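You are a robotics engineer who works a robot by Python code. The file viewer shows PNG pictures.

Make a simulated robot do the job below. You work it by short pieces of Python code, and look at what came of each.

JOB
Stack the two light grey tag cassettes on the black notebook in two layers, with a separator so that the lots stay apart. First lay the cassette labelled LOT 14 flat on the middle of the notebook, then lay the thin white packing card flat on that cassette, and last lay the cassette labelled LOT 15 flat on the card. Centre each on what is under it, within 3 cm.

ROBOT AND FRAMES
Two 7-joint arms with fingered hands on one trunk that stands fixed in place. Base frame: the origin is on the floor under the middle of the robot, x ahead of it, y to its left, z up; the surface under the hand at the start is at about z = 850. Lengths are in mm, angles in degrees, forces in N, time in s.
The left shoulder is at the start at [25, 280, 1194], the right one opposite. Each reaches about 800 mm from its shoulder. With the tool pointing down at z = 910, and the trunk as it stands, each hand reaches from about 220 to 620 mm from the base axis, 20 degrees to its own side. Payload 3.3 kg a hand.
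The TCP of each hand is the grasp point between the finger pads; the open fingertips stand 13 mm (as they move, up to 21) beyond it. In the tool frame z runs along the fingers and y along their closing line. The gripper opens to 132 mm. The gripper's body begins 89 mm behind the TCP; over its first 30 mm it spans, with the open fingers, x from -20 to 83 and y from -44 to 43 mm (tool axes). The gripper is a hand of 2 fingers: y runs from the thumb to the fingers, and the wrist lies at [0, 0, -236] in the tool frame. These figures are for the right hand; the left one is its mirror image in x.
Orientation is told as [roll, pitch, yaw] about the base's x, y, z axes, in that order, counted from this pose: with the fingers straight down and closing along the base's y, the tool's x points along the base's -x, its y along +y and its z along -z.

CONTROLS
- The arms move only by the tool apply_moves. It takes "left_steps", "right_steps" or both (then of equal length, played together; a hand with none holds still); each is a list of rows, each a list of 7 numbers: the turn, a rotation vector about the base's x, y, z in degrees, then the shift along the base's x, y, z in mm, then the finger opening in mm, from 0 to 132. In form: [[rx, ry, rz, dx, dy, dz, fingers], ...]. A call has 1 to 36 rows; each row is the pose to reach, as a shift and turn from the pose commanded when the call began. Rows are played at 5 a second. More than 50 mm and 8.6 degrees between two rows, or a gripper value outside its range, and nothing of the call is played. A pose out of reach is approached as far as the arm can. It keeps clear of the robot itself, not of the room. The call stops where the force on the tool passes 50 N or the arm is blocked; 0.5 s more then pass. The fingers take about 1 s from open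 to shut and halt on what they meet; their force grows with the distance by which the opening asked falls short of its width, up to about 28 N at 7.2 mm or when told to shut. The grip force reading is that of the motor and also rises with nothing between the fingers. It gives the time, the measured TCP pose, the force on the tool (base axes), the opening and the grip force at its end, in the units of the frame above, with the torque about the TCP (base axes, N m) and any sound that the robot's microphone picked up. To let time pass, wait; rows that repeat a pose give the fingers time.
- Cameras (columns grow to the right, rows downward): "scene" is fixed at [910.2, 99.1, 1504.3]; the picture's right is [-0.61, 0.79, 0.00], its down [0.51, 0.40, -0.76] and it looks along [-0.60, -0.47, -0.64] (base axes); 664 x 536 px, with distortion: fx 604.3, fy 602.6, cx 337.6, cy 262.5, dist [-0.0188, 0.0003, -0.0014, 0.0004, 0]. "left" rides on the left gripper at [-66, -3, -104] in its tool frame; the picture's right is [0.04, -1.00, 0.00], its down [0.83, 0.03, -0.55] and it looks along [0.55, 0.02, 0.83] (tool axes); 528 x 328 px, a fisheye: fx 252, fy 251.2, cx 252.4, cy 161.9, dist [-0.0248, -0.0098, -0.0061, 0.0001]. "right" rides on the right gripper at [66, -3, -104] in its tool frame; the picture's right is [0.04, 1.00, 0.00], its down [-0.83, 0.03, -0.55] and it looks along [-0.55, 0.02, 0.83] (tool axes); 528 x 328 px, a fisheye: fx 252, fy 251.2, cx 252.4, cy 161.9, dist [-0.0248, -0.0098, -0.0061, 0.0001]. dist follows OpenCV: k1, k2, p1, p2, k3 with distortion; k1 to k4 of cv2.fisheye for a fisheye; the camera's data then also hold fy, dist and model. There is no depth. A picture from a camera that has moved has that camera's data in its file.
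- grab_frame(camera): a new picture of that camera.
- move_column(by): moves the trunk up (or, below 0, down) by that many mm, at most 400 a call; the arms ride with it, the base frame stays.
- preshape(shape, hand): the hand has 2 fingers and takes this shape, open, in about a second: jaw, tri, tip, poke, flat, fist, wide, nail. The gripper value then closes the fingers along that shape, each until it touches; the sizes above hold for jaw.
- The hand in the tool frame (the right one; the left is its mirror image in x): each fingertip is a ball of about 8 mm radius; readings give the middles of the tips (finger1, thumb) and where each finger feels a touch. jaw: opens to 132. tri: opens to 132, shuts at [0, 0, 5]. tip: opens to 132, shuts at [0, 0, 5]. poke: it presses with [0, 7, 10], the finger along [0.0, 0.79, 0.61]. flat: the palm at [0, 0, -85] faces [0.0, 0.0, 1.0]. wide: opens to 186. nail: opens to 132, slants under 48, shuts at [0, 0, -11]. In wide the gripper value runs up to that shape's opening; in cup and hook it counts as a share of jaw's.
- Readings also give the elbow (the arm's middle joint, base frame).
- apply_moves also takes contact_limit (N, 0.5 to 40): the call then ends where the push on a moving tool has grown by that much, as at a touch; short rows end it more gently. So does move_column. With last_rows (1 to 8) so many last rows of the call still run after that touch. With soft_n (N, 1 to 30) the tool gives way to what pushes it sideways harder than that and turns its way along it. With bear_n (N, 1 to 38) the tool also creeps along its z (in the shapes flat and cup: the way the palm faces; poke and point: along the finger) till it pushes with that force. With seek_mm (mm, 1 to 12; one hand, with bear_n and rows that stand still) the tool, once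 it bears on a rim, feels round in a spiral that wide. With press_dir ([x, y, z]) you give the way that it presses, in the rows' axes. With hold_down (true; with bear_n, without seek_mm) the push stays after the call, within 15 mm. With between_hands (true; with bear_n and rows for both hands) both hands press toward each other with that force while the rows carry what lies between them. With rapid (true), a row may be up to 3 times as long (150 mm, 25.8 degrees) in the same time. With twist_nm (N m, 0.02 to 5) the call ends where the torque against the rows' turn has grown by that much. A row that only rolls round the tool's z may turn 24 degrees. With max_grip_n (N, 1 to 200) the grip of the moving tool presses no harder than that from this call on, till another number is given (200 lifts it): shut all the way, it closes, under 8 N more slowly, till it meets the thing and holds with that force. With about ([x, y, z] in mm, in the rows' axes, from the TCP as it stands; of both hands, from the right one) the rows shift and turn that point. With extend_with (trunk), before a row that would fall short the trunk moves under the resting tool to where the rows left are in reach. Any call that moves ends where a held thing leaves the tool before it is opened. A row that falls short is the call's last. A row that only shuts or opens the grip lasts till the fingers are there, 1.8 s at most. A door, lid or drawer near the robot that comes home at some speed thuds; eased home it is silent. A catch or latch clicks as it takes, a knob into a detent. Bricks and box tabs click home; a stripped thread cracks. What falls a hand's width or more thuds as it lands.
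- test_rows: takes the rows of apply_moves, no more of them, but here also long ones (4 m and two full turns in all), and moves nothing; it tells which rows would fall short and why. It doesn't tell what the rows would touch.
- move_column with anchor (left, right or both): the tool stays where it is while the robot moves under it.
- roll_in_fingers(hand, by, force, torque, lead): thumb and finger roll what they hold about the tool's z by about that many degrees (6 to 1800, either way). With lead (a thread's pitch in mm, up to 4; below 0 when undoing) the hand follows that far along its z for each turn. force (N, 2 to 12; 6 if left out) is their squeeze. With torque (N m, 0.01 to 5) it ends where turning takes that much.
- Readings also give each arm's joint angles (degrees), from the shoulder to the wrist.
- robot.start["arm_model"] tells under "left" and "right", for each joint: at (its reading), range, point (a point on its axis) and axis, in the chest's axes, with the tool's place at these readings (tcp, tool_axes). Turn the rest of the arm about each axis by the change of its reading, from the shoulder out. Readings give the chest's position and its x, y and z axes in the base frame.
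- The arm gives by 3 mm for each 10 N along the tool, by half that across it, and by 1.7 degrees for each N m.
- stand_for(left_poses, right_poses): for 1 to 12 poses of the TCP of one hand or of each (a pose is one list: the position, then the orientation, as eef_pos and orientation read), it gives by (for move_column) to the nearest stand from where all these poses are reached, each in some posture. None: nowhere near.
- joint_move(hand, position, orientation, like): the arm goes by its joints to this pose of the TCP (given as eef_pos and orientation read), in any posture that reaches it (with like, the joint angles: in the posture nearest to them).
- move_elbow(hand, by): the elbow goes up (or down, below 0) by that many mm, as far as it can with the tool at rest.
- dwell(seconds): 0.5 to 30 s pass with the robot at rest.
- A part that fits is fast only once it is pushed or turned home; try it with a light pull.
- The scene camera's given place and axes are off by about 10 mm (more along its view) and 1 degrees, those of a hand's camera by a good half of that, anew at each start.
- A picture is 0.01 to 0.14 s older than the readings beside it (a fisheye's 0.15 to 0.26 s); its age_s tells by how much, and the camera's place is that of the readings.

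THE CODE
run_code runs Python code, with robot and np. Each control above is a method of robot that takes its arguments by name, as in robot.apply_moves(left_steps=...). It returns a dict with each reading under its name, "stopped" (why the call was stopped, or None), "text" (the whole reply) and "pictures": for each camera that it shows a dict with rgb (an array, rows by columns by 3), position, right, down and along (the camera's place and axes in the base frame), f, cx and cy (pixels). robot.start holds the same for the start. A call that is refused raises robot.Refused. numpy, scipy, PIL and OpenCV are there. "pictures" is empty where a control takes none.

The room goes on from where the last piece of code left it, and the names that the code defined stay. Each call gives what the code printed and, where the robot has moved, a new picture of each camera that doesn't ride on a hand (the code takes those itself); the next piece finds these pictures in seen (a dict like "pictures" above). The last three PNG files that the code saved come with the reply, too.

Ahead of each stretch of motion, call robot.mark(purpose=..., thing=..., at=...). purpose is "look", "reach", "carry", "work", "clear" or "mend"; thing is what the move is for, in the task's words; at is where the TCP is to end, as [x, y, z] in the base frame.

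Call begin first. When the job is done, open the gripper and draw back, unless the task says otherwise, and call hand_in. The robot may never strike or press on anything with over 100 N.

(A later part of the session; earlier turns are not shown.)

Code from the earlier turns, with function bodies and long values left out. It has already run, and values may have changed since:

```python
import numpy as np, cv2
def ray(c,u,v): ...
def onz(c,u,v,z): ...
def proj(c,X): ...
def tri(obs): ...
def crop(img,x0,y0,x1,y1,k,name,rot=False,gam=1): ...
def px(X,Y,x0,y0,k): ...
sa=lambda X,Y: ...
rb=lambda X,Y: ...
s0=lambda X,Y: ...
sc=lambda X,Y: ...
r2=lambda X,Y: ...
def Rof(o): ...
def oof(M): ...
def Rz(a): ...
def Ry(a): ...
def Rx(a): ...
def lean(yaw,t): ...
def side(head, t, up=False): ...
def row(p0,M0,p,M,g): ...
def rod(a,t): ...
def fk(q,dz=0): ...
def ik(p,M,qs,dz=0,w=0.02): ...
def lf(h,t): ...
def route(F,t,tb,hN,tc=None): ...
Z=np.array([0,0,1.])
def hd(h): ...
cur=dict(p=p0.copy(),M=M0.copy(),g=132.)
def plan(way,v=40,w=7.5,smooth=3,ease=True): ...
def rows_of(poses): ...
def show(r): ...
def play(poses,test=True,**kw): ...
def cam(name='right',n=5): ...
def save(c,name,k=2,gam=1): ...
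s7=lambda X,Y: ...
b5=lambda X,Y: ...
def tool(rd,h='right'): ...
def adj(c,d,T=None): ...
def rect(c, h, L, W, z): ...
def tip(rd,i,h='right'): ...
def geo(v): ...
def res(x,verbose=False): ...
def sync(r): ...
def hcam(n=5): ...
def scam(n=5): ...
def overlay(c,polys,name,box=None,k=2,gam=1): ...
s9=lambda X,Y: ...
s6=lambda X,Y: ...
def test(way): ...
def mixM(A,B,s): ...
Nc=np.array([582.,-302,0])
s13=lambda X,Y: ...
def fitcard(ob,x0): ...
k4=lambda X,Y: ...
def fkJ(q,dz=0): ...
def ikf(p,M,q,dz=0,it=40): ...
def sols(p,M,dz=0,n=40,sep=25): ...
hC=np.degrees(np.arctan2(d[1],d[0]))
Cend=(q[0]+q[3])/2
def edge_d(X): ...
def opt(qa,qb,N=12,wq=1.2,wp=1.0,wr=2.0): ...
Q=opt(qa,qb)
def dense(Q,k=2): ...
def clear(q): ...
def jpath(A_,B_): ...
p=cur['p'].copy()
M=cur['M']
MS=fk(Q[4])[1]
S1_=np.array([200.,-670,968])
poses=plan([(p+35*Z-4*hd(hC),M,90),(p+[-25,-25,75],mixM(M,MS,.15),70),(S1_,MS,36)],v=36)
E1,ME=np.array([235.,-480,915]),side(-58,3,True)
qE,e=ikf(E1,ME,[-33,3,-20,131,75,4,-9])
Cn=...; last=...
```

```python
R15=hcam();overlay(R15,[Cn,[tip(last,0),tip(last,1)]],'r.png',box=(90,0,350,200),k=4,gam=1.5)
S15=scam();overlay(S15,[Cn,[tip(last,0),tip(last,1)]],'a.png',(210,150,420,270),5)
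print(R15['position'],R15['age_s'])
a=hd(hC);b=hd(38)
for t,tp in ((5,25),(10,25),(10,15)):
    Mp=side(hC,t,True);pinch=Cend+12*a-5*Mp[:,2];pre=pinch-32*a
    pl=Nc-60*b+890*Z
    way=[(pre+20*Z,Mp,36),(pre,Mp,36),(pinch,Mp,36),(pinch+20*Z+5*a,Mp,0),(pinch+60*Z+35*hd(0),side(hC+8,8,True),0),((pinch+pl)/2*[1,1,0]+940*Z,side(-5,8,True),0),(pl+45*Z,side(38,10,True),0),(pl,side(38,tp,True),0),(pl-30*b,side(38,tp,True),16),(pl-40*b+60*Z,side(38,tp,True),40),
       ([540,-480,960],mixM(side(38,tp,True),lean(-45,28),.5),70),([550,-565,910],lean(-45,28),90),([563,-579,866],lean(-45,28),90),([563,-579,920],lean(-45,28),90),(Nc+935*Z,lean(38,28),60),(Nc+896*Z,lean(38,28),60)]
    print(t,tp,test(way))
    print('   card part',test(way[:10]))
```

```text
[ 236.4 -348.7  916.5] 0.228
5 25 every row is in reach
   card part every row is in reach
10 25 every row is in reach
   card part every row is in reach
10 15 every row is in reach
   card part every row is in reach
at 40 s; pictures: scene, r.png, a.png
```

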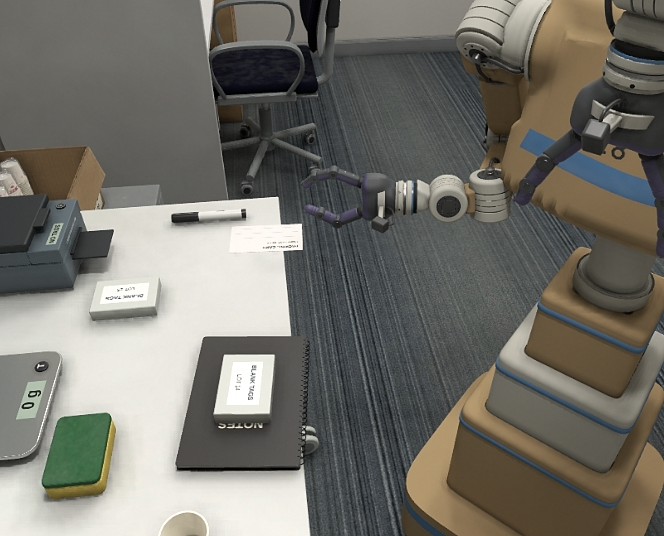

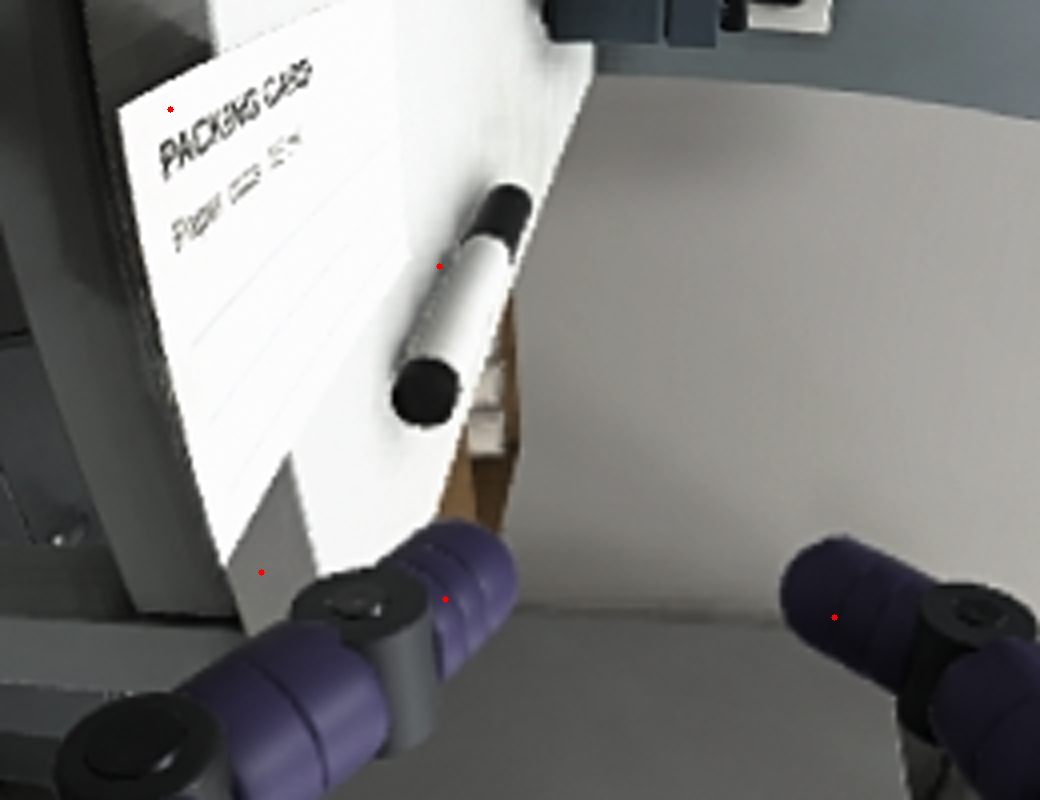

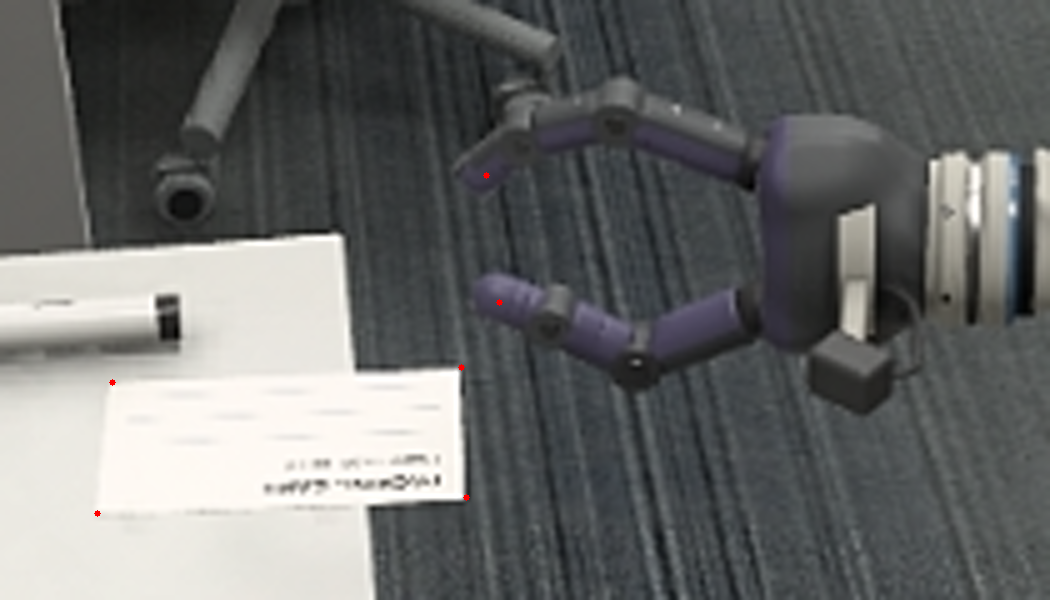

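```python
sync(last)
Mp=side(hC,5,True);pinch=Cend+12*a-5*Mp[:,2]-1*Z;pre=pinch-36*a
robot.mark(purpose='reach',thing='packing card',at=list(map(float,pinch)))
poses=plan([(pre+30*Z,Mp,36),(pre,Mp,36),(pinch,Mp,36)],v=13,w=5)
for p,M,_ in poses:
    th=p+M@[0,-26.5,5];print(p,'thumb along',round(float((th-Cend)@a)),'z',round(float(th[2]-851)))
last=play(poses);rd16=last
R16=hcam();overlay(R16,[Cn,[tip(last,0),tip(last,1)]],'r.png',box=(130,0,380,220),k=4,gam=1.5)
S16=scam();overlay(S16,[Cn,[tip(last,0),tip(last,1)]],'a.png',(210,180,370,300),6)
```

```text
[ 236.2 -477.2  909.8] thumb along -16 z 32
[ 239.1 -471.2  902.3] thumb along -19 z 25
[ 242.7 -464.   892.7] thumb along -22 z 15
[ 245.8 -457.8  882.2] thumb along -25 z 4
[ 247.5 -454.3  870.3] thumb along -26 z -8
[ 248.7 -455.1  857.9] thumb along -25 z -20
[ 255.3 -462.6  851.3] thumb along -15 z -27
[ 263.7 -471.9  850.4] thumb along -2 z -27
[ 269.1 -478.   850.4] thumb along 6 z -27
[ 271.7 -480.8  850.4] thumb along 10 z -27
stopped None
time 41.8
right_eef_pos [271.7, -481.4, 852.1]
right_orientation [84.9, 0.2, -138.6]
right_wrist_force [-0.3, 0.7, 0.4]
right_moment [0.02, 0.0, 0.02]
right_width 35.5
right_gripper_force 0.0
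right_fingertips [[-0.9, 26.1, 5.0], [-0.4, -27.1, 5.0]]
right_joint angles [-33.7, 3.8, -12.0, 117.2, 60.8, 2.3, 5.3]
right_elbow [-119.6, -297.1, 937.7]
chest position [7.4, -0.4, 1192.1]
at 42 s; pictures: scene, r.png, a.png
```

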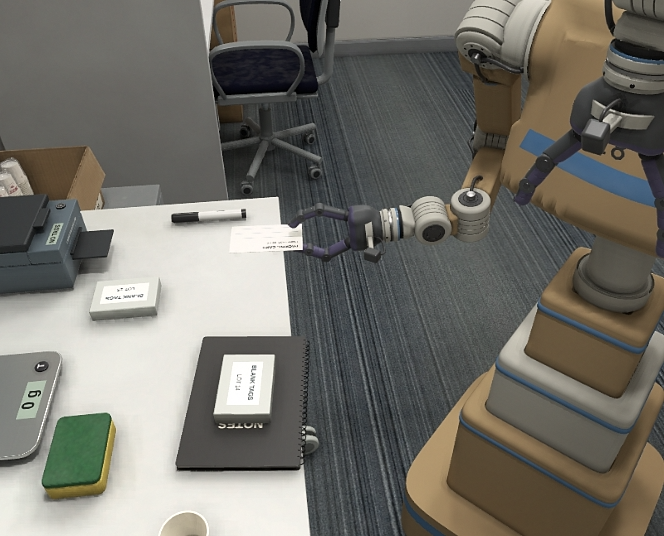

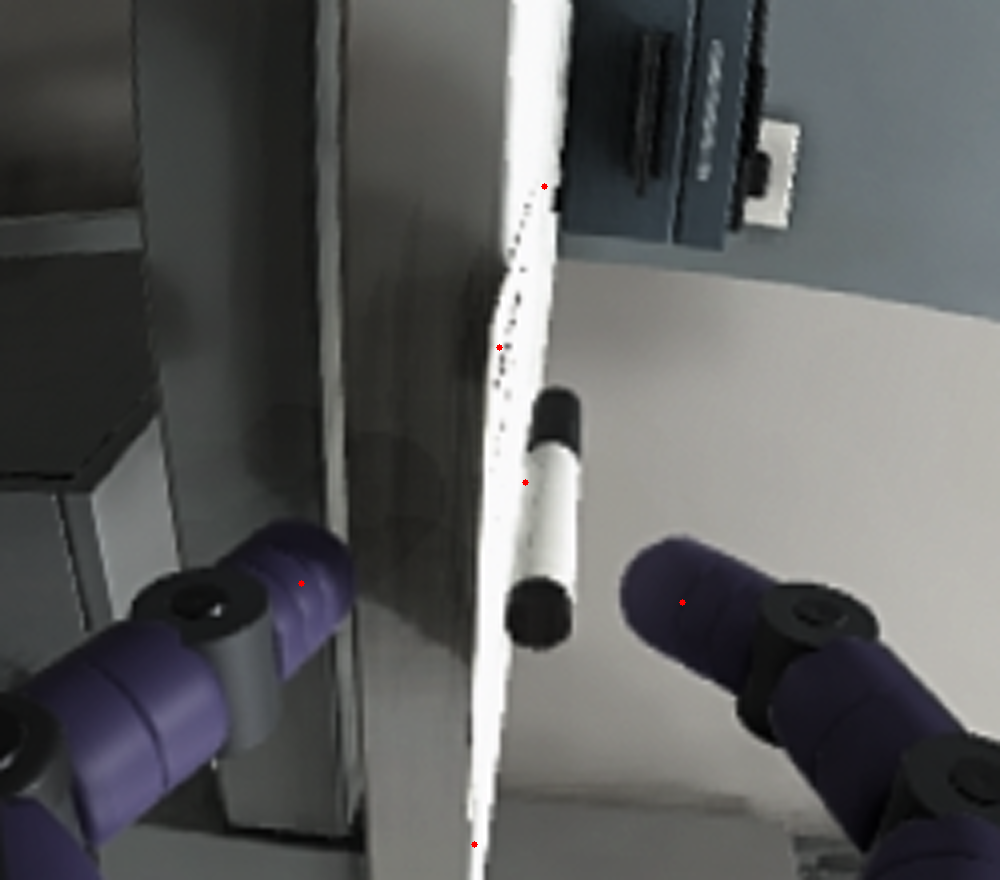

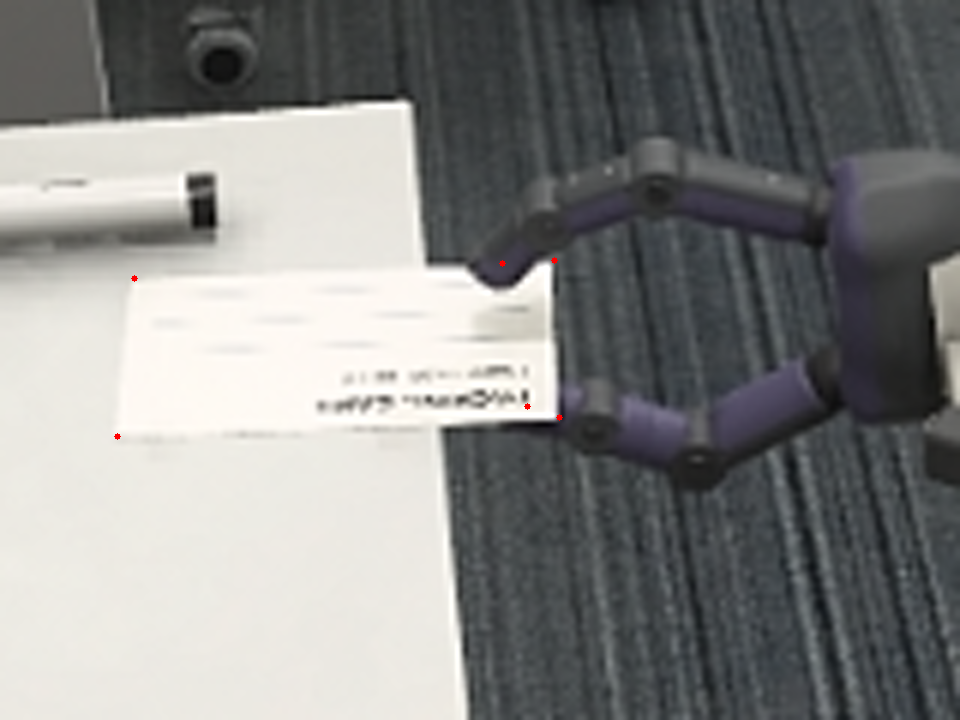

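```python
sync(last)
p=cur['p']-0.5*Z;M=cur['M']
last=play([(p,M,20.),(p,M,8.),(p,M,0.)],test=False,max_grip_n=8);rd17=last
R17=hcam();overlay(R17,[Cn,[tip(last,0),tip(last,1)]],'r.png',box=(130,0,380,280),k=4,gam=1.5)
S17=scam();overlay(S17,[Cn,[tip(last,0),tip(last,1)]],'a.png',(210,180,370,300),6)
```

```text
stopped None
time 44.1
right_eef_pos [271.7, -480.6, 850.3]
right_orientation [84.8, 0.2, -138.6]
right_wrist_force [-0.3, -0.5, -0.6]
right_moment [0.0, 0.01, 0.02]
right_width 0.1
right_gripper_force 8.2
right_fingertips [[0.3, 6.2, 4.4], [-0.4, -7.1, 3.9]]
right_joint angles [-33.6, 3.8, -12.0, 117.1, 60.7, 2.2, 5.3]
right_elbow [-119.7, -293.9, 939.9]
chest position [7.4, -0.3, 1192.1]
>> right_touch: [[-0.1, -0.3, 6.0], [0.0, -0.3, 4.1]]
at 44 s; pictures: scene, r.png, a.png
```

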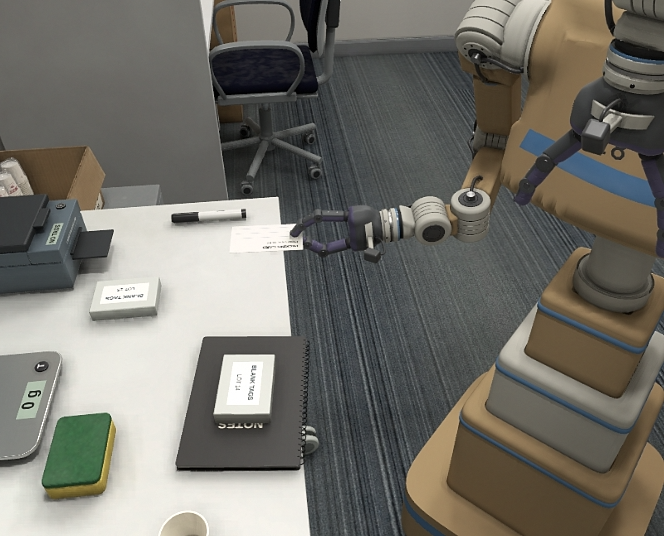

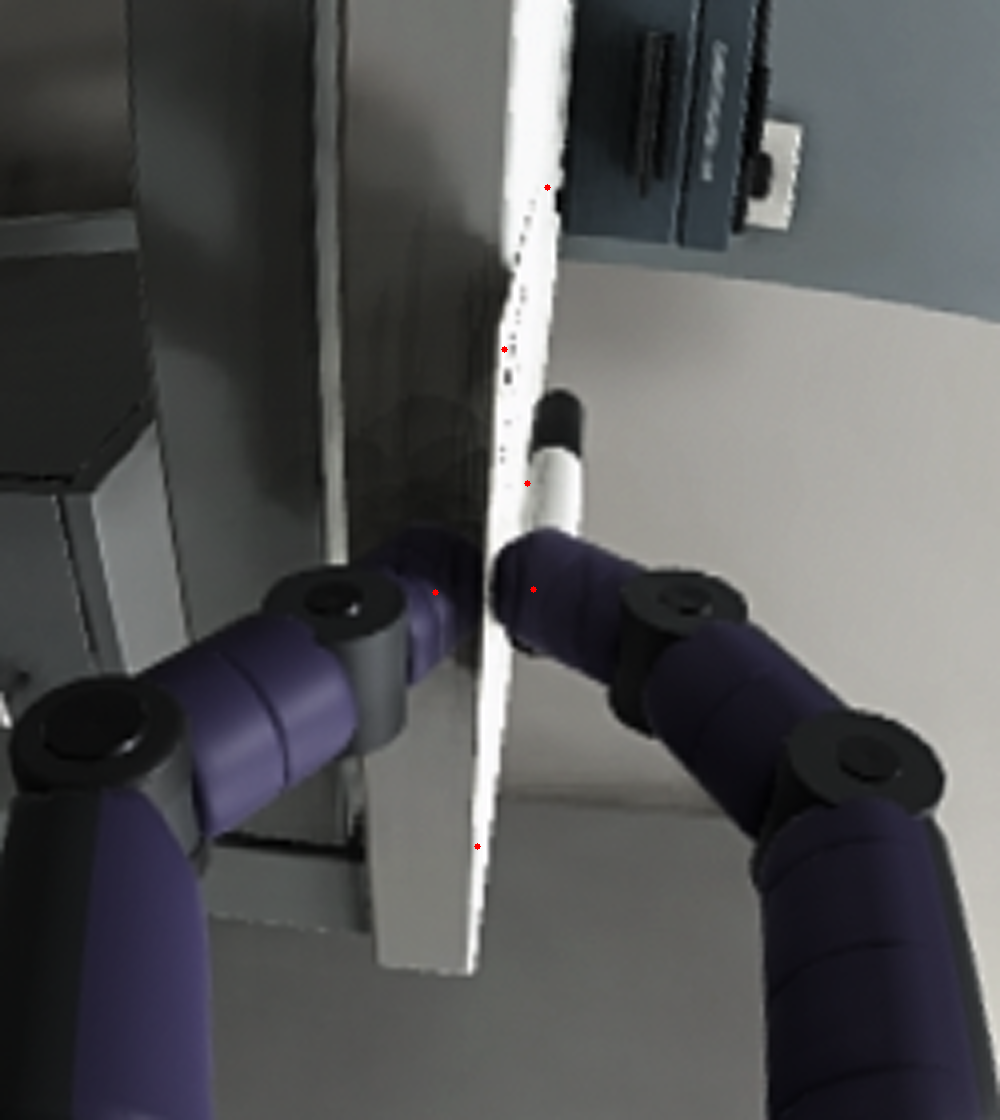

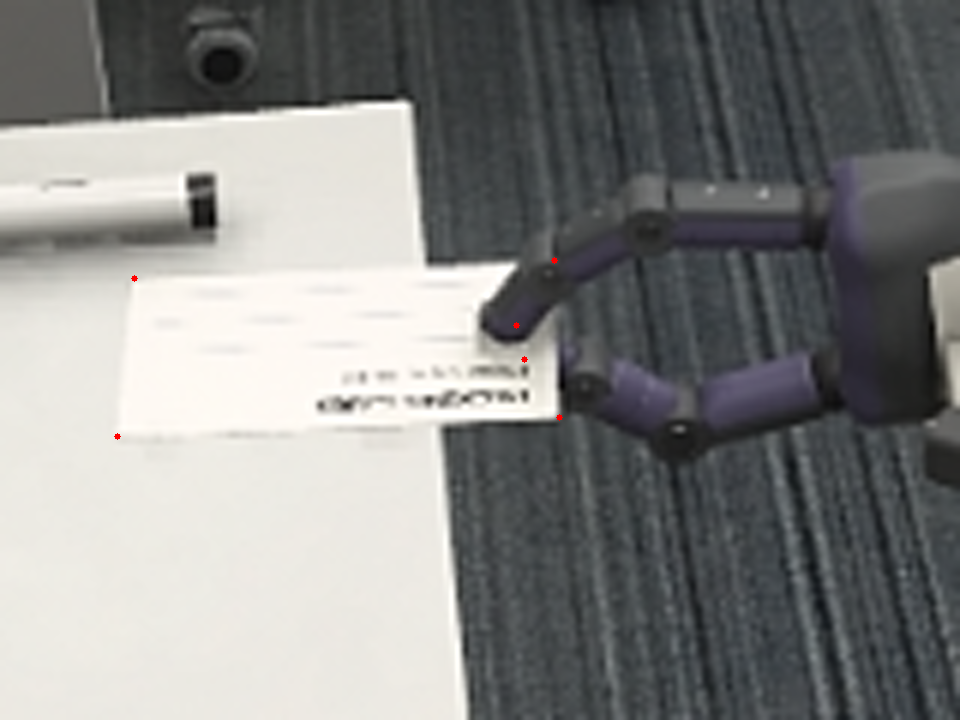

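```python
sync(last)
p=cur['p'].copy();M=cur['M']
up=p+45*Z+6*hd(20)
robot.mark(purpose='carry',thing='packing card',at=list(map(float,up)))
last=play(plan([(p+20*Z,M,0),(up,M,0)],v=14));rd18=last
R18=hcam();save(R18,'r.png',2,1.5)
S18=scam();overlay(S18,[Cn,[tip(last,0),tip(last,1)]],'a.png',(200,160,360,280),6)
```

```text
stopped None
time 45.7
right_eef_pos [277.9, -477.8, 896.4]
right_orientation [84.8, 0.2, -138.7]
right_wrist_force [0.3, -0.6, 0.2]
right_moment [0.03, 0.03, 0.0]
right_width 0.1
right_gripper_force 7.9
right_fingertips [[0.3, 6.2, 4.4], [-0.1, -6.1, 3.8]]
right_joint angles [-33.8, 3.4, -12.8, 128.5, 61.3, -2.7, -4.9]
right_elbow [-118.1, -291.0, 937.1]
chest position [7.4, -0.3, 1192.1]
>> right_touch: [[-0.5, 0.1, 4.8], [0.0, 0.5, 4.4]]
at 46 s; pictures: scene, r.png, a.png
```

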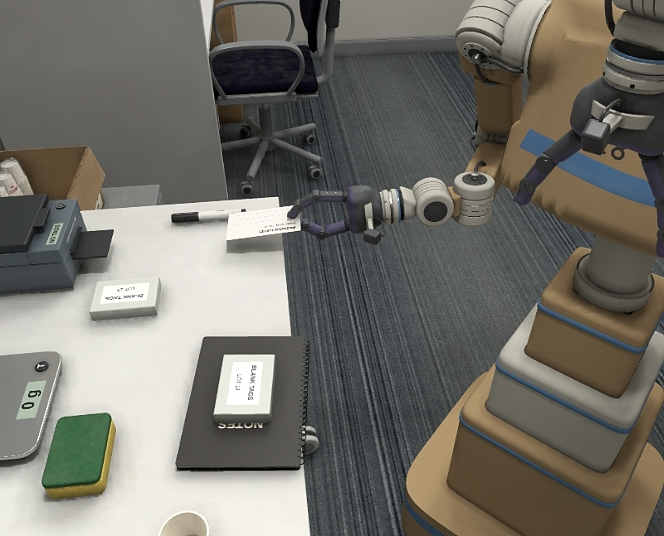

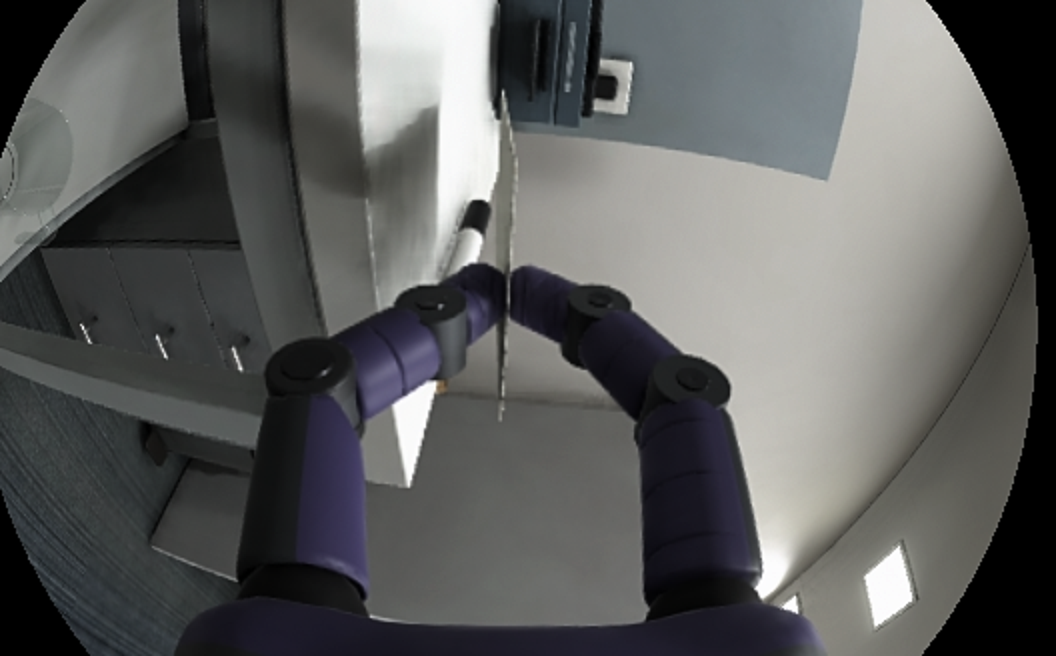

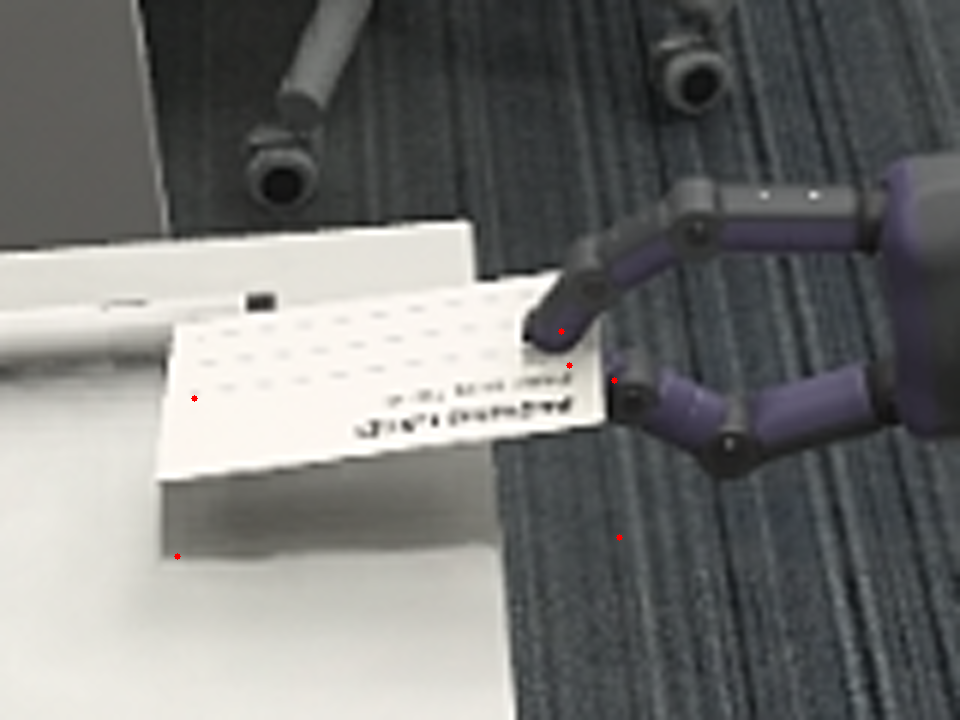

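```python
crop(R18['rgb'],120,115,380,215,5,'a.png')
p,M=tool(rd18)
def ontoolx(c,u,v,x):
    d=M.T@ray(c,u,v);o=M.T@(c['position']-p);return o+d*(x-o[0])/d[0]
for nm,u,x in [('th distal',(430,302),9),('th distal outer',(395,305),9),('th mid',(308,368),10.5),('th mid outer',(266,372),10.5),('f distal',(598,301),9),('f distal outer',(631,303),9),('f mid',(691,380),10.5),('f mid outer',(732,385),10.5)]:
    print(nm,ontoolx(R18,*r2(*u),x))
s18=lambda X,Y: px(X,Y,200,160,6)
x,Pc,e=fitcard([(R18,0,r2(516,163)),(R18,3,r2(501,420)),(R18,1,r2(502,90)),(S18,1,s18(158,481)),(S18,2,s18(174,323)),(S18,0,s18(605,424))],[315,-520,890,0,7,-48])
print(x,e,(Pc-p)@M)
```

```text
th distal [  9.  -17.5 -16.3]
th distal outer [  9.  -25.2 -18.1]
th mid [ 10.5 -37.5 -43.2]
th mid outer [ 10.5 -45.6 -45.2]
f distal [  9.   21.  -12.7]
f distal outer [  9.   29.  -12.8]
f mid [ 10.5  34.8 -42.3]
f mid outer [ 10.5  43.4 -43.7]
[ 315.6 -520.   889.7   -0.1    6.8  -49. ] [-0.1  0.   0.1  0.3  0.3 -0.1 -0.6  0.4  0.5  0.3 -0.5  0.2] [[ 38.9   0.1  -6.3]
 [ 38.2  -3.5 120.7]
 [-38.   -3.1 120.2]
 [-37.3   0.5  -6.7]]
at 46 s; pictures: a.png
```

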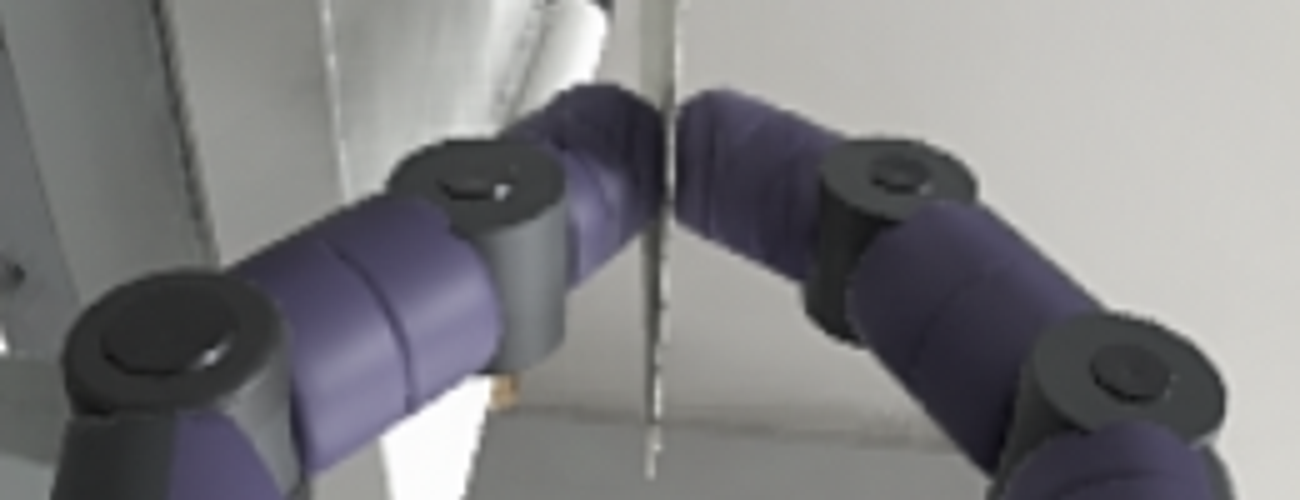

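```python
sync(last)
p,M=tool(rd18);cardin=(Pc-p)@M
Ac=np.array([582.,-302,881.5]);hN=38.3;b=hd(hN)
def tcp_for(thumb,M,y=-6.5): return thumb-M@np.array([0,y,4.3])
Mh=side(hN+.4,10,True);thb=Ac*[1,1,0]-61.5*b
hov=tcp_for(thb+908*Z,Mh)
robot.mark(purpose='carry',thing='packing card',at=list(map(float,tcp_for(thb+874.5*Z,side(hN,33,True),-9))))
poses=plan([(p+32*Z+25*hd(10),side(hC+8,6,True),0),((p+hov)/2*[1,1,0]+942*Z+10*hd(-52),side(-3,8,True),0),(hov+18*Z-8*b,Mh,0),(hov,Mh,0)],v=30,w=6.5)
for pp,MM,_ in poses[::2]:
    c=cardin@MM.T+pp;print(pp,'card low',round(c[:,2].min()),'COM inside',round(-edge_d(c.mean(0))),'thumb low',round((pp+MM@[0,-46,-44])[2]),round(edge_d(pp+MM@[0,-46,-44])))
last=play(poses);rd19=last
p,M=tool(last);Arect=rect(Ac,hN,96.5,68.2,881.5)
R19=hcam();overlay(R19,[Arect,cardin@M.T+p],'r.png',gam=1.3)
S19=scam();overlay(S19,[Arect,cardin@M.T+p,[tip(last,0)]],'a.png',(160,290,330,480),5)
```

```text
[ 285.  -476.5  905.6] card low 891 COM inside 34 thumb low 864 70
[ 318.  -464.7  927.8] card low 911 COM inside 48 thumb low 887 55
[ 355.  -446.5  935. ] card low 917 COM inside 58 thumb low 895 39
[ 391.6 -427.1  938.4] card low 919 COM inside 64 thumb low 899 22
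[ 427.4 -406.8  939.3] card low 918 COM inside 66 thumb low 900 4
[ 462.6 -385.7  938. ] card low 916 COM inside 66 thumb low 899 -15
[ 497.7 -363.9  934.5] card low 911 COM inside 64 thumb low 896 -34
[ 528.4 -344.3  923.1] card low 899 COM inside 62 thumb low 885 -51
stopped None
time 49.3
right_eef_pos [531.6, -342.4, 915.9]
right_orientation [80.3, 0.1, -50.7]
right_wrist_force [0.0, 1.0, -0.5]
right_moment [0.05, 0.08, -0.01]
right_width 0.1
right_gripper_force 8.1
right_fingertips [[0.3, 6.2, 4.4], [-0.1, -6.1, 3.8]]
right_joint angles [16.3, 57.1, -25.9, 85.1, -17.2, 23.9, 49.8]
right_elbow [93.0, -519.6, 1035.6]
chest position [9.6, -2.2, 1191.2]
>> right_touch: [[0.0, 0.1, 3.8], [-0.6, 0.5, 4.2]]
at 49 s; pictures: scene, r.png, a.png
```

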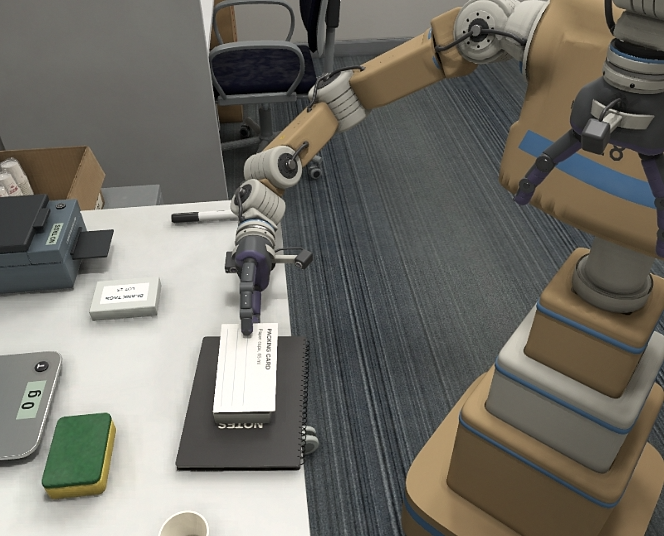

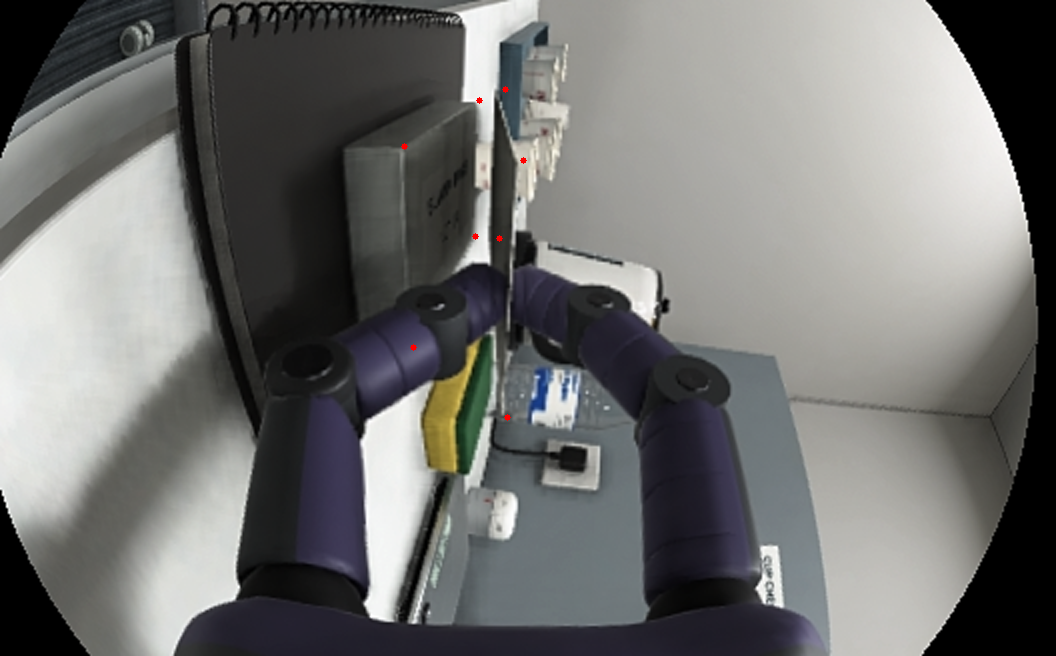

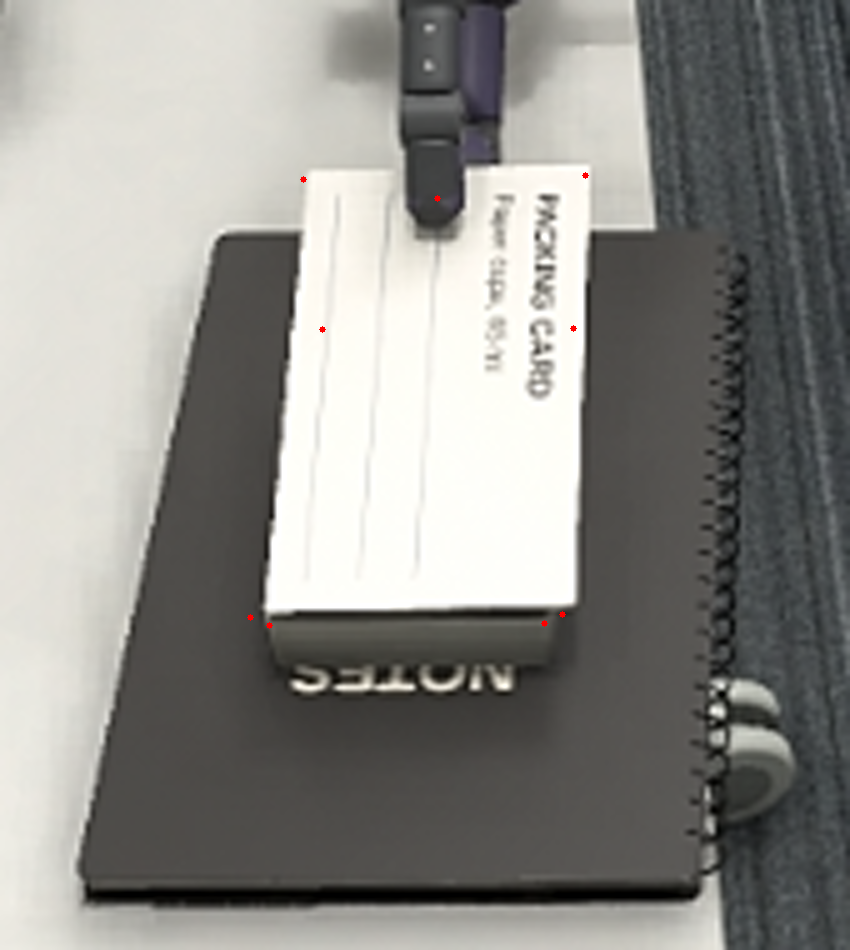

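```python
sync(last)
hP=37.6;ps=[]
for th,z in ((11,904),(13.5,899),(17,893.5),(21,888),(25,883),(29,879),(32,876),(33,874.3)):
    M=side(hP,th,True);ps.append((tcp_for(thb+z*Z,M,-7/np.cos(np.radians(th))),M,0.))
print(robot.test_rows(right_steps=rows_of(ps))['text'].split('\n')[0])
last=play(ps,contact_limit=4,max_grip_n=4);rd20=last
p,M=tool(last);print(tip(last,0),tip(last,1),(tip(last,1)-Ac)@b)
R20=hcam();overlay(R20,[Arect],'r.png',box=(100,20,400,240),k=4,gam=1)
S20=scam();overlay(S20,[Arect,[tip(last,0)]],'a.png',(160,290,330,480),5)
```

```text
every row is in reach
stopped stopped in row 8 (right hand): the force on the tool changed by as much as was asked; the commanded pose now lies on the row's line, as far along as the tool got
time 51.6
right_eef_pos [532.8, -340.3, 887.2]
right_orientation [58.4, 0.0, -52.8]
right_wrist_force [-0.6, 0.3, 1.3]
right_moment [0.06, -0.09, 0.01]
right_width 0.1
right_gripper_force 3.5
right_fingertips [[-0.1, 7.8, 5.3], [0.2, -7.4, 4.7]]
right_joint angles [30.4, 59.9, -32.5, 90.7, -37.2, 2.3, 57.1]
right_elbow [123.8, -521.5, 1061.4]
chest position [9.7, -2.1, 1191.2]
>> right_touch: [[0.0, 2.9, 10.1], [-0.8, -5.3, -1.8]]
[ 539.7 -335.2  891.1] [ 532.8 -340.1  878.4] -62.2190971236145
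at 52 s; pictures: scene, r.png, a.png
```

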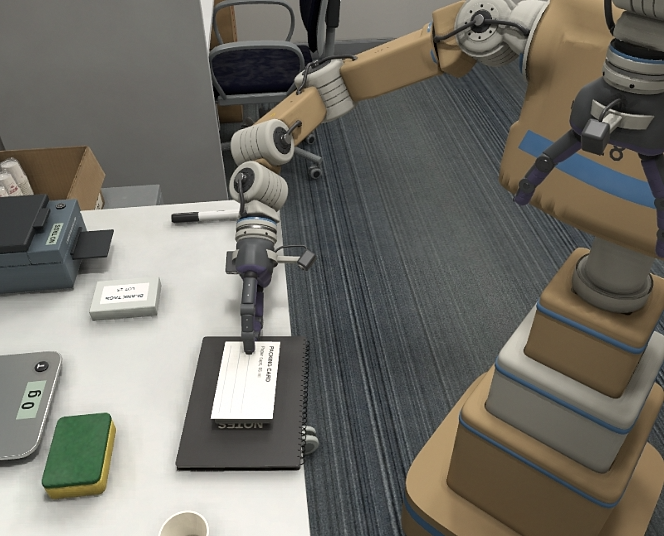

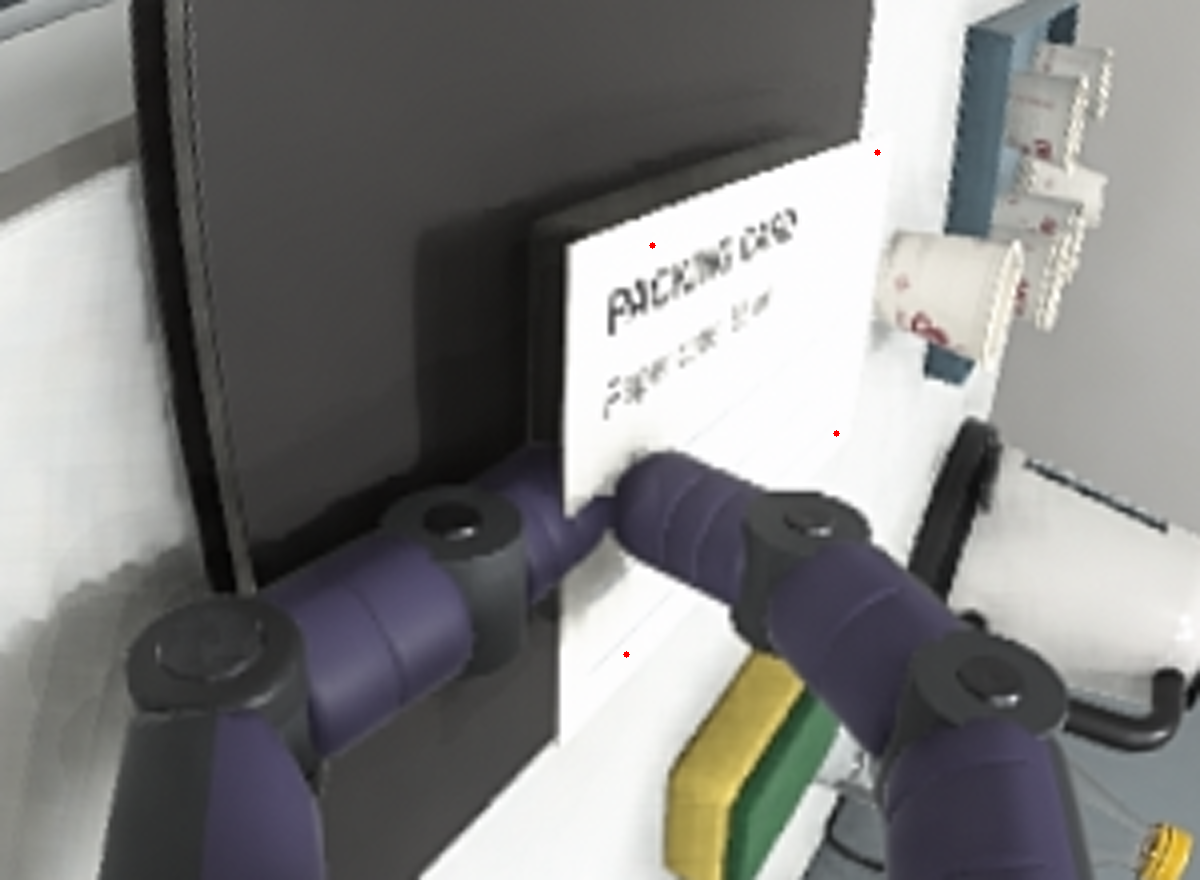

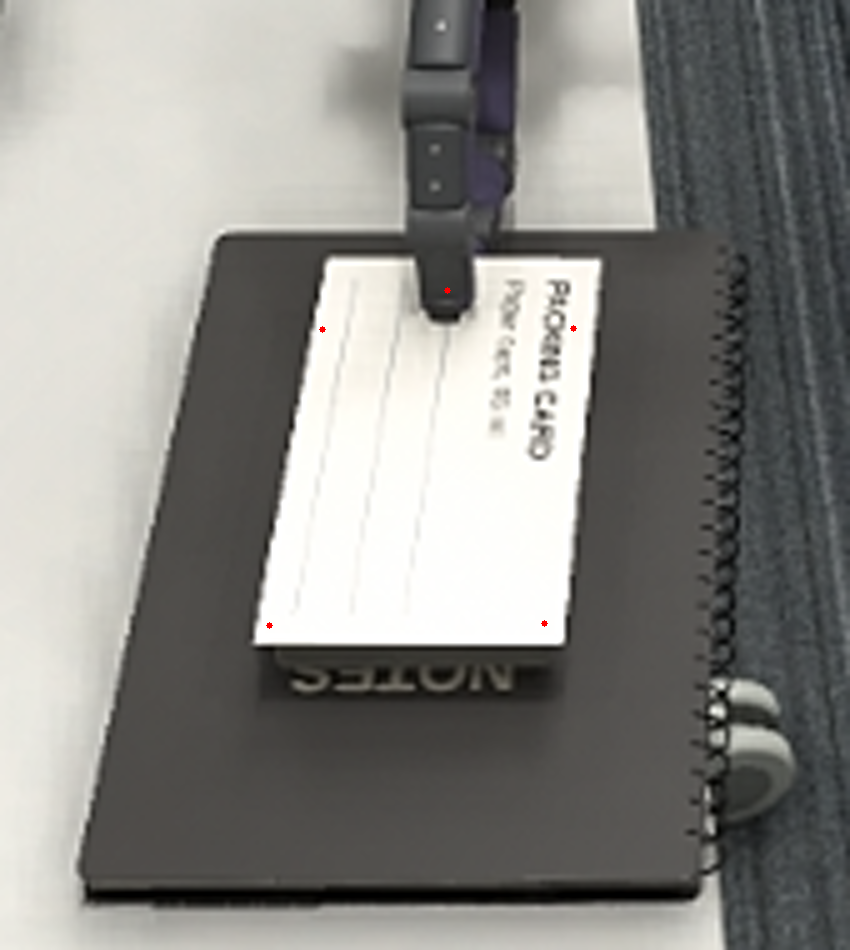

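```python
sync(last)
p=cur['p'].copy();M=cur['M']
pe=p-26*b+4*Z
robot.mark(purpose='clear',thing='packing card',at=list(map(float,pe)))
ps=[(p,M,9.),(p-2*b,M,9.),(p-8*b+.3*Z,M,9.),(p-17*b+1*Z,M,9.),(pe,M,9.)]
last=play(ps);rd21=last
R21=hcam();overlay(R21,[Arect],'r.png',box=(100,20,400,240),k=4,gam=1)
S21=scam();overlay(S21,[Arect,[tip(last,0)]],'a.png',(160,290,330,480),5)
```

```text
stopped None
time 53.6
right_eef_pos [512.3, -356.4, 891.1]
right_orientation [58.0, 0.1, -52.8]
right_wrist_force [0.4, -0.2, 0.0]
right_moment [0.01, 0.02, 0.05]
right_width 8.2
right_gripper_force 0.0
right_fingertips [[0.0, 12.6, 4.2], [-0.2, -12.3, 4.7]]
right_joint angles [25.7, 64.8, -30.2, 94.5, -35.6, 4.3, 59.2]
right_elbow [102.5, -536.6, 1079.7]
chest position [9.5, -2.3, 1191.2]
at 54 s; pictures: scene, r.png, a.png
```

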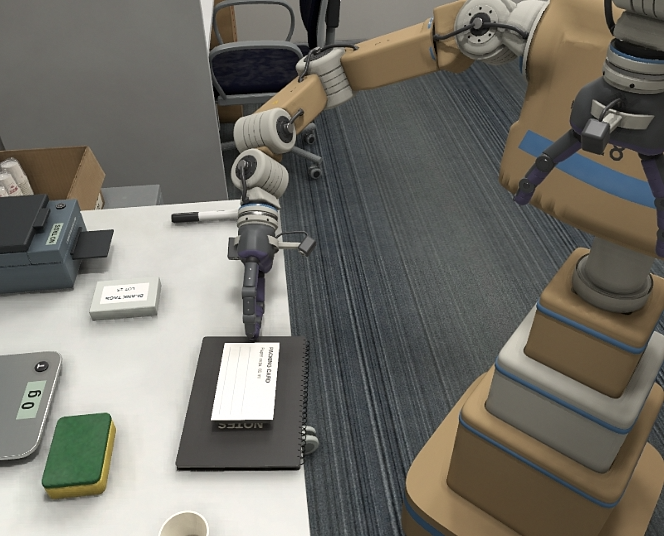

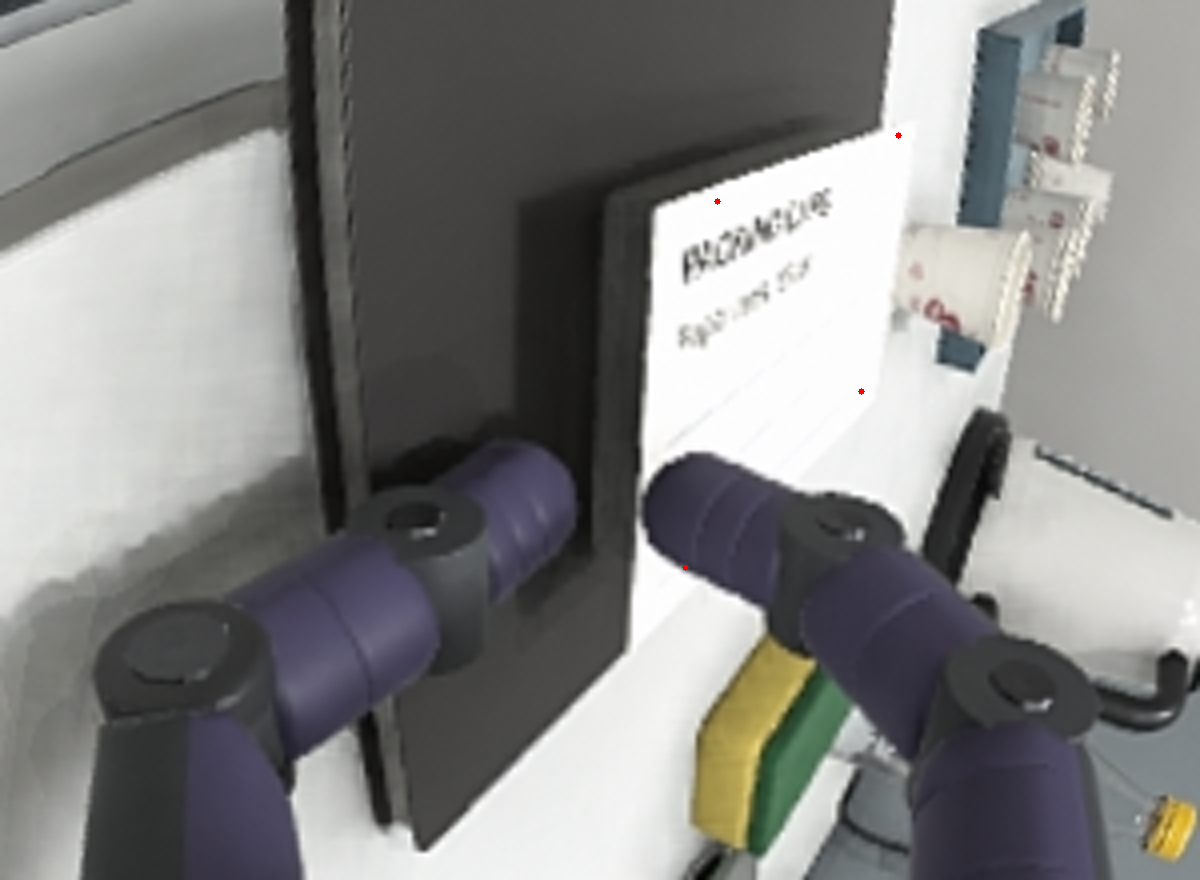

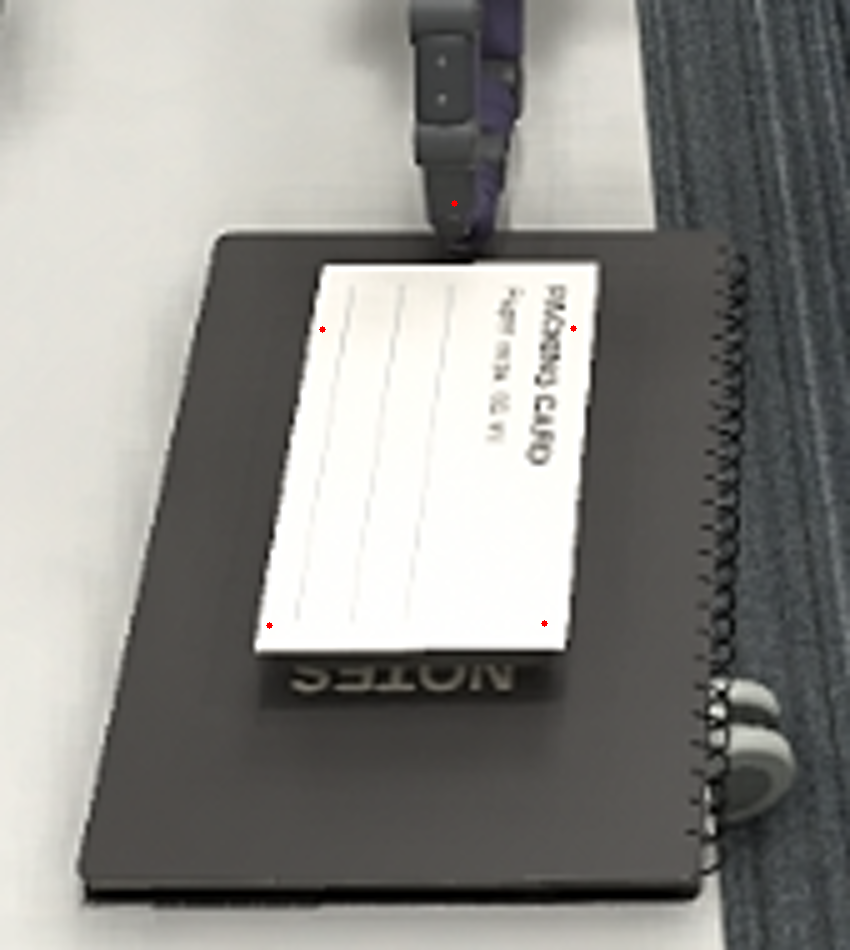

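```python
sync(last)
sc5=lambda X,Y: px(X,Y,160,290,5)
q=np.array([onz(S21,*sc5(*u),882.5) for u in [(600,264),(567,651),(254,653),(323,265)]]);print('card',q.mean(0),np.linalg.norm(q-np.roll(q,-1,0),axis=1))
d=(q[1]+q[2]-q[0]-q[3]);print(np.degrees(np.arctan2(d[1],d[0])))
p=cur['p'].copy();M=cur['M']
hB=-44.9;Bc=np.array([565.3,-581.0,851.])
MB=lean(hB,26);gB=Bc+11.5*Z-1*hd(hB)-5*MB[:,2];hovB=gB-45*MB[:,2]
way=[(p+45*Z-15*b,mixM(M,MB,.05),14),(hovB+35*Z-25*hd(hB)+20*hd(60),mixM(M,MB,.85),90),(hovB,MB,90)]
rest=[(gB,MB,90),(gB+60*Z,MB,60),((gB+Ac)/2*[1,1,0]+945*Z,lean(-3,26),60),(Ac+50*Z,lean(38,26),60),(Ac+14*Z,lean(38,26),60),(Ac+90*Z-40*b,lean(38,26),90)]
print(test(way+rest))
poses=plan(way,v=35)
for pp,MM,gg in poses:
    lows=[pp+MM@[0,s*(gg/2+17),8] for s in(1,-1)]+[pp+MM@[0,s*(gg/4+46),-44] for s in(1,-1)]+[pp+MM@[83,0,-104]]
    print(pp,round(gg),np.round([x[2] for x in lows]))
print(robot.test_rows(right_steps=rows_of(poses+rest))['text'].split('\n')[0])
```

```text
card [ 575.5 -304.7  882.5] [127.9  76.8 128.2  76.9]
38.57016618632916
every row is in reach
[ 508.9 -359.1  903.9] 10 [918. 881. 969. 887. 960.]
[ 505.5 -371.9  925.6] 17 [941. 900. 992. 911. 984.]
[ 509.1 -395.7  933.9] 28 [ 951.  906. 1002.  925.  996.]
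[ 514.2 -419.7  937.5] 39 [ 955.  908. 1006.  934. 1003.]
[ 519.9 -443.7  939.1] 50 [ 956.  910. 1007.  943. 1006.]
[ 525.9 -467.8  939.7] 61 [ 954.  912. 1005.  950. 1007.]
[ 531.9 -492.   939.3] 72 [ 950.  914. 1000.  957. 1006.]
[ 537.9 -516.4  936.9] 82 [ 942.  917.  991.  962. 1001.]
[ 543.9 -541.5  928.4] 89 [928. 915. 975. 961. 989.]
[ 547.5 -557.7  914.5] 90 [909. 905. 956. 952. 973.]
[ 549.1 -564.8  907.4] 90 [900. 900. 947. 947. 965.]
every row is in reach
at 54 s; pictures: scene
```

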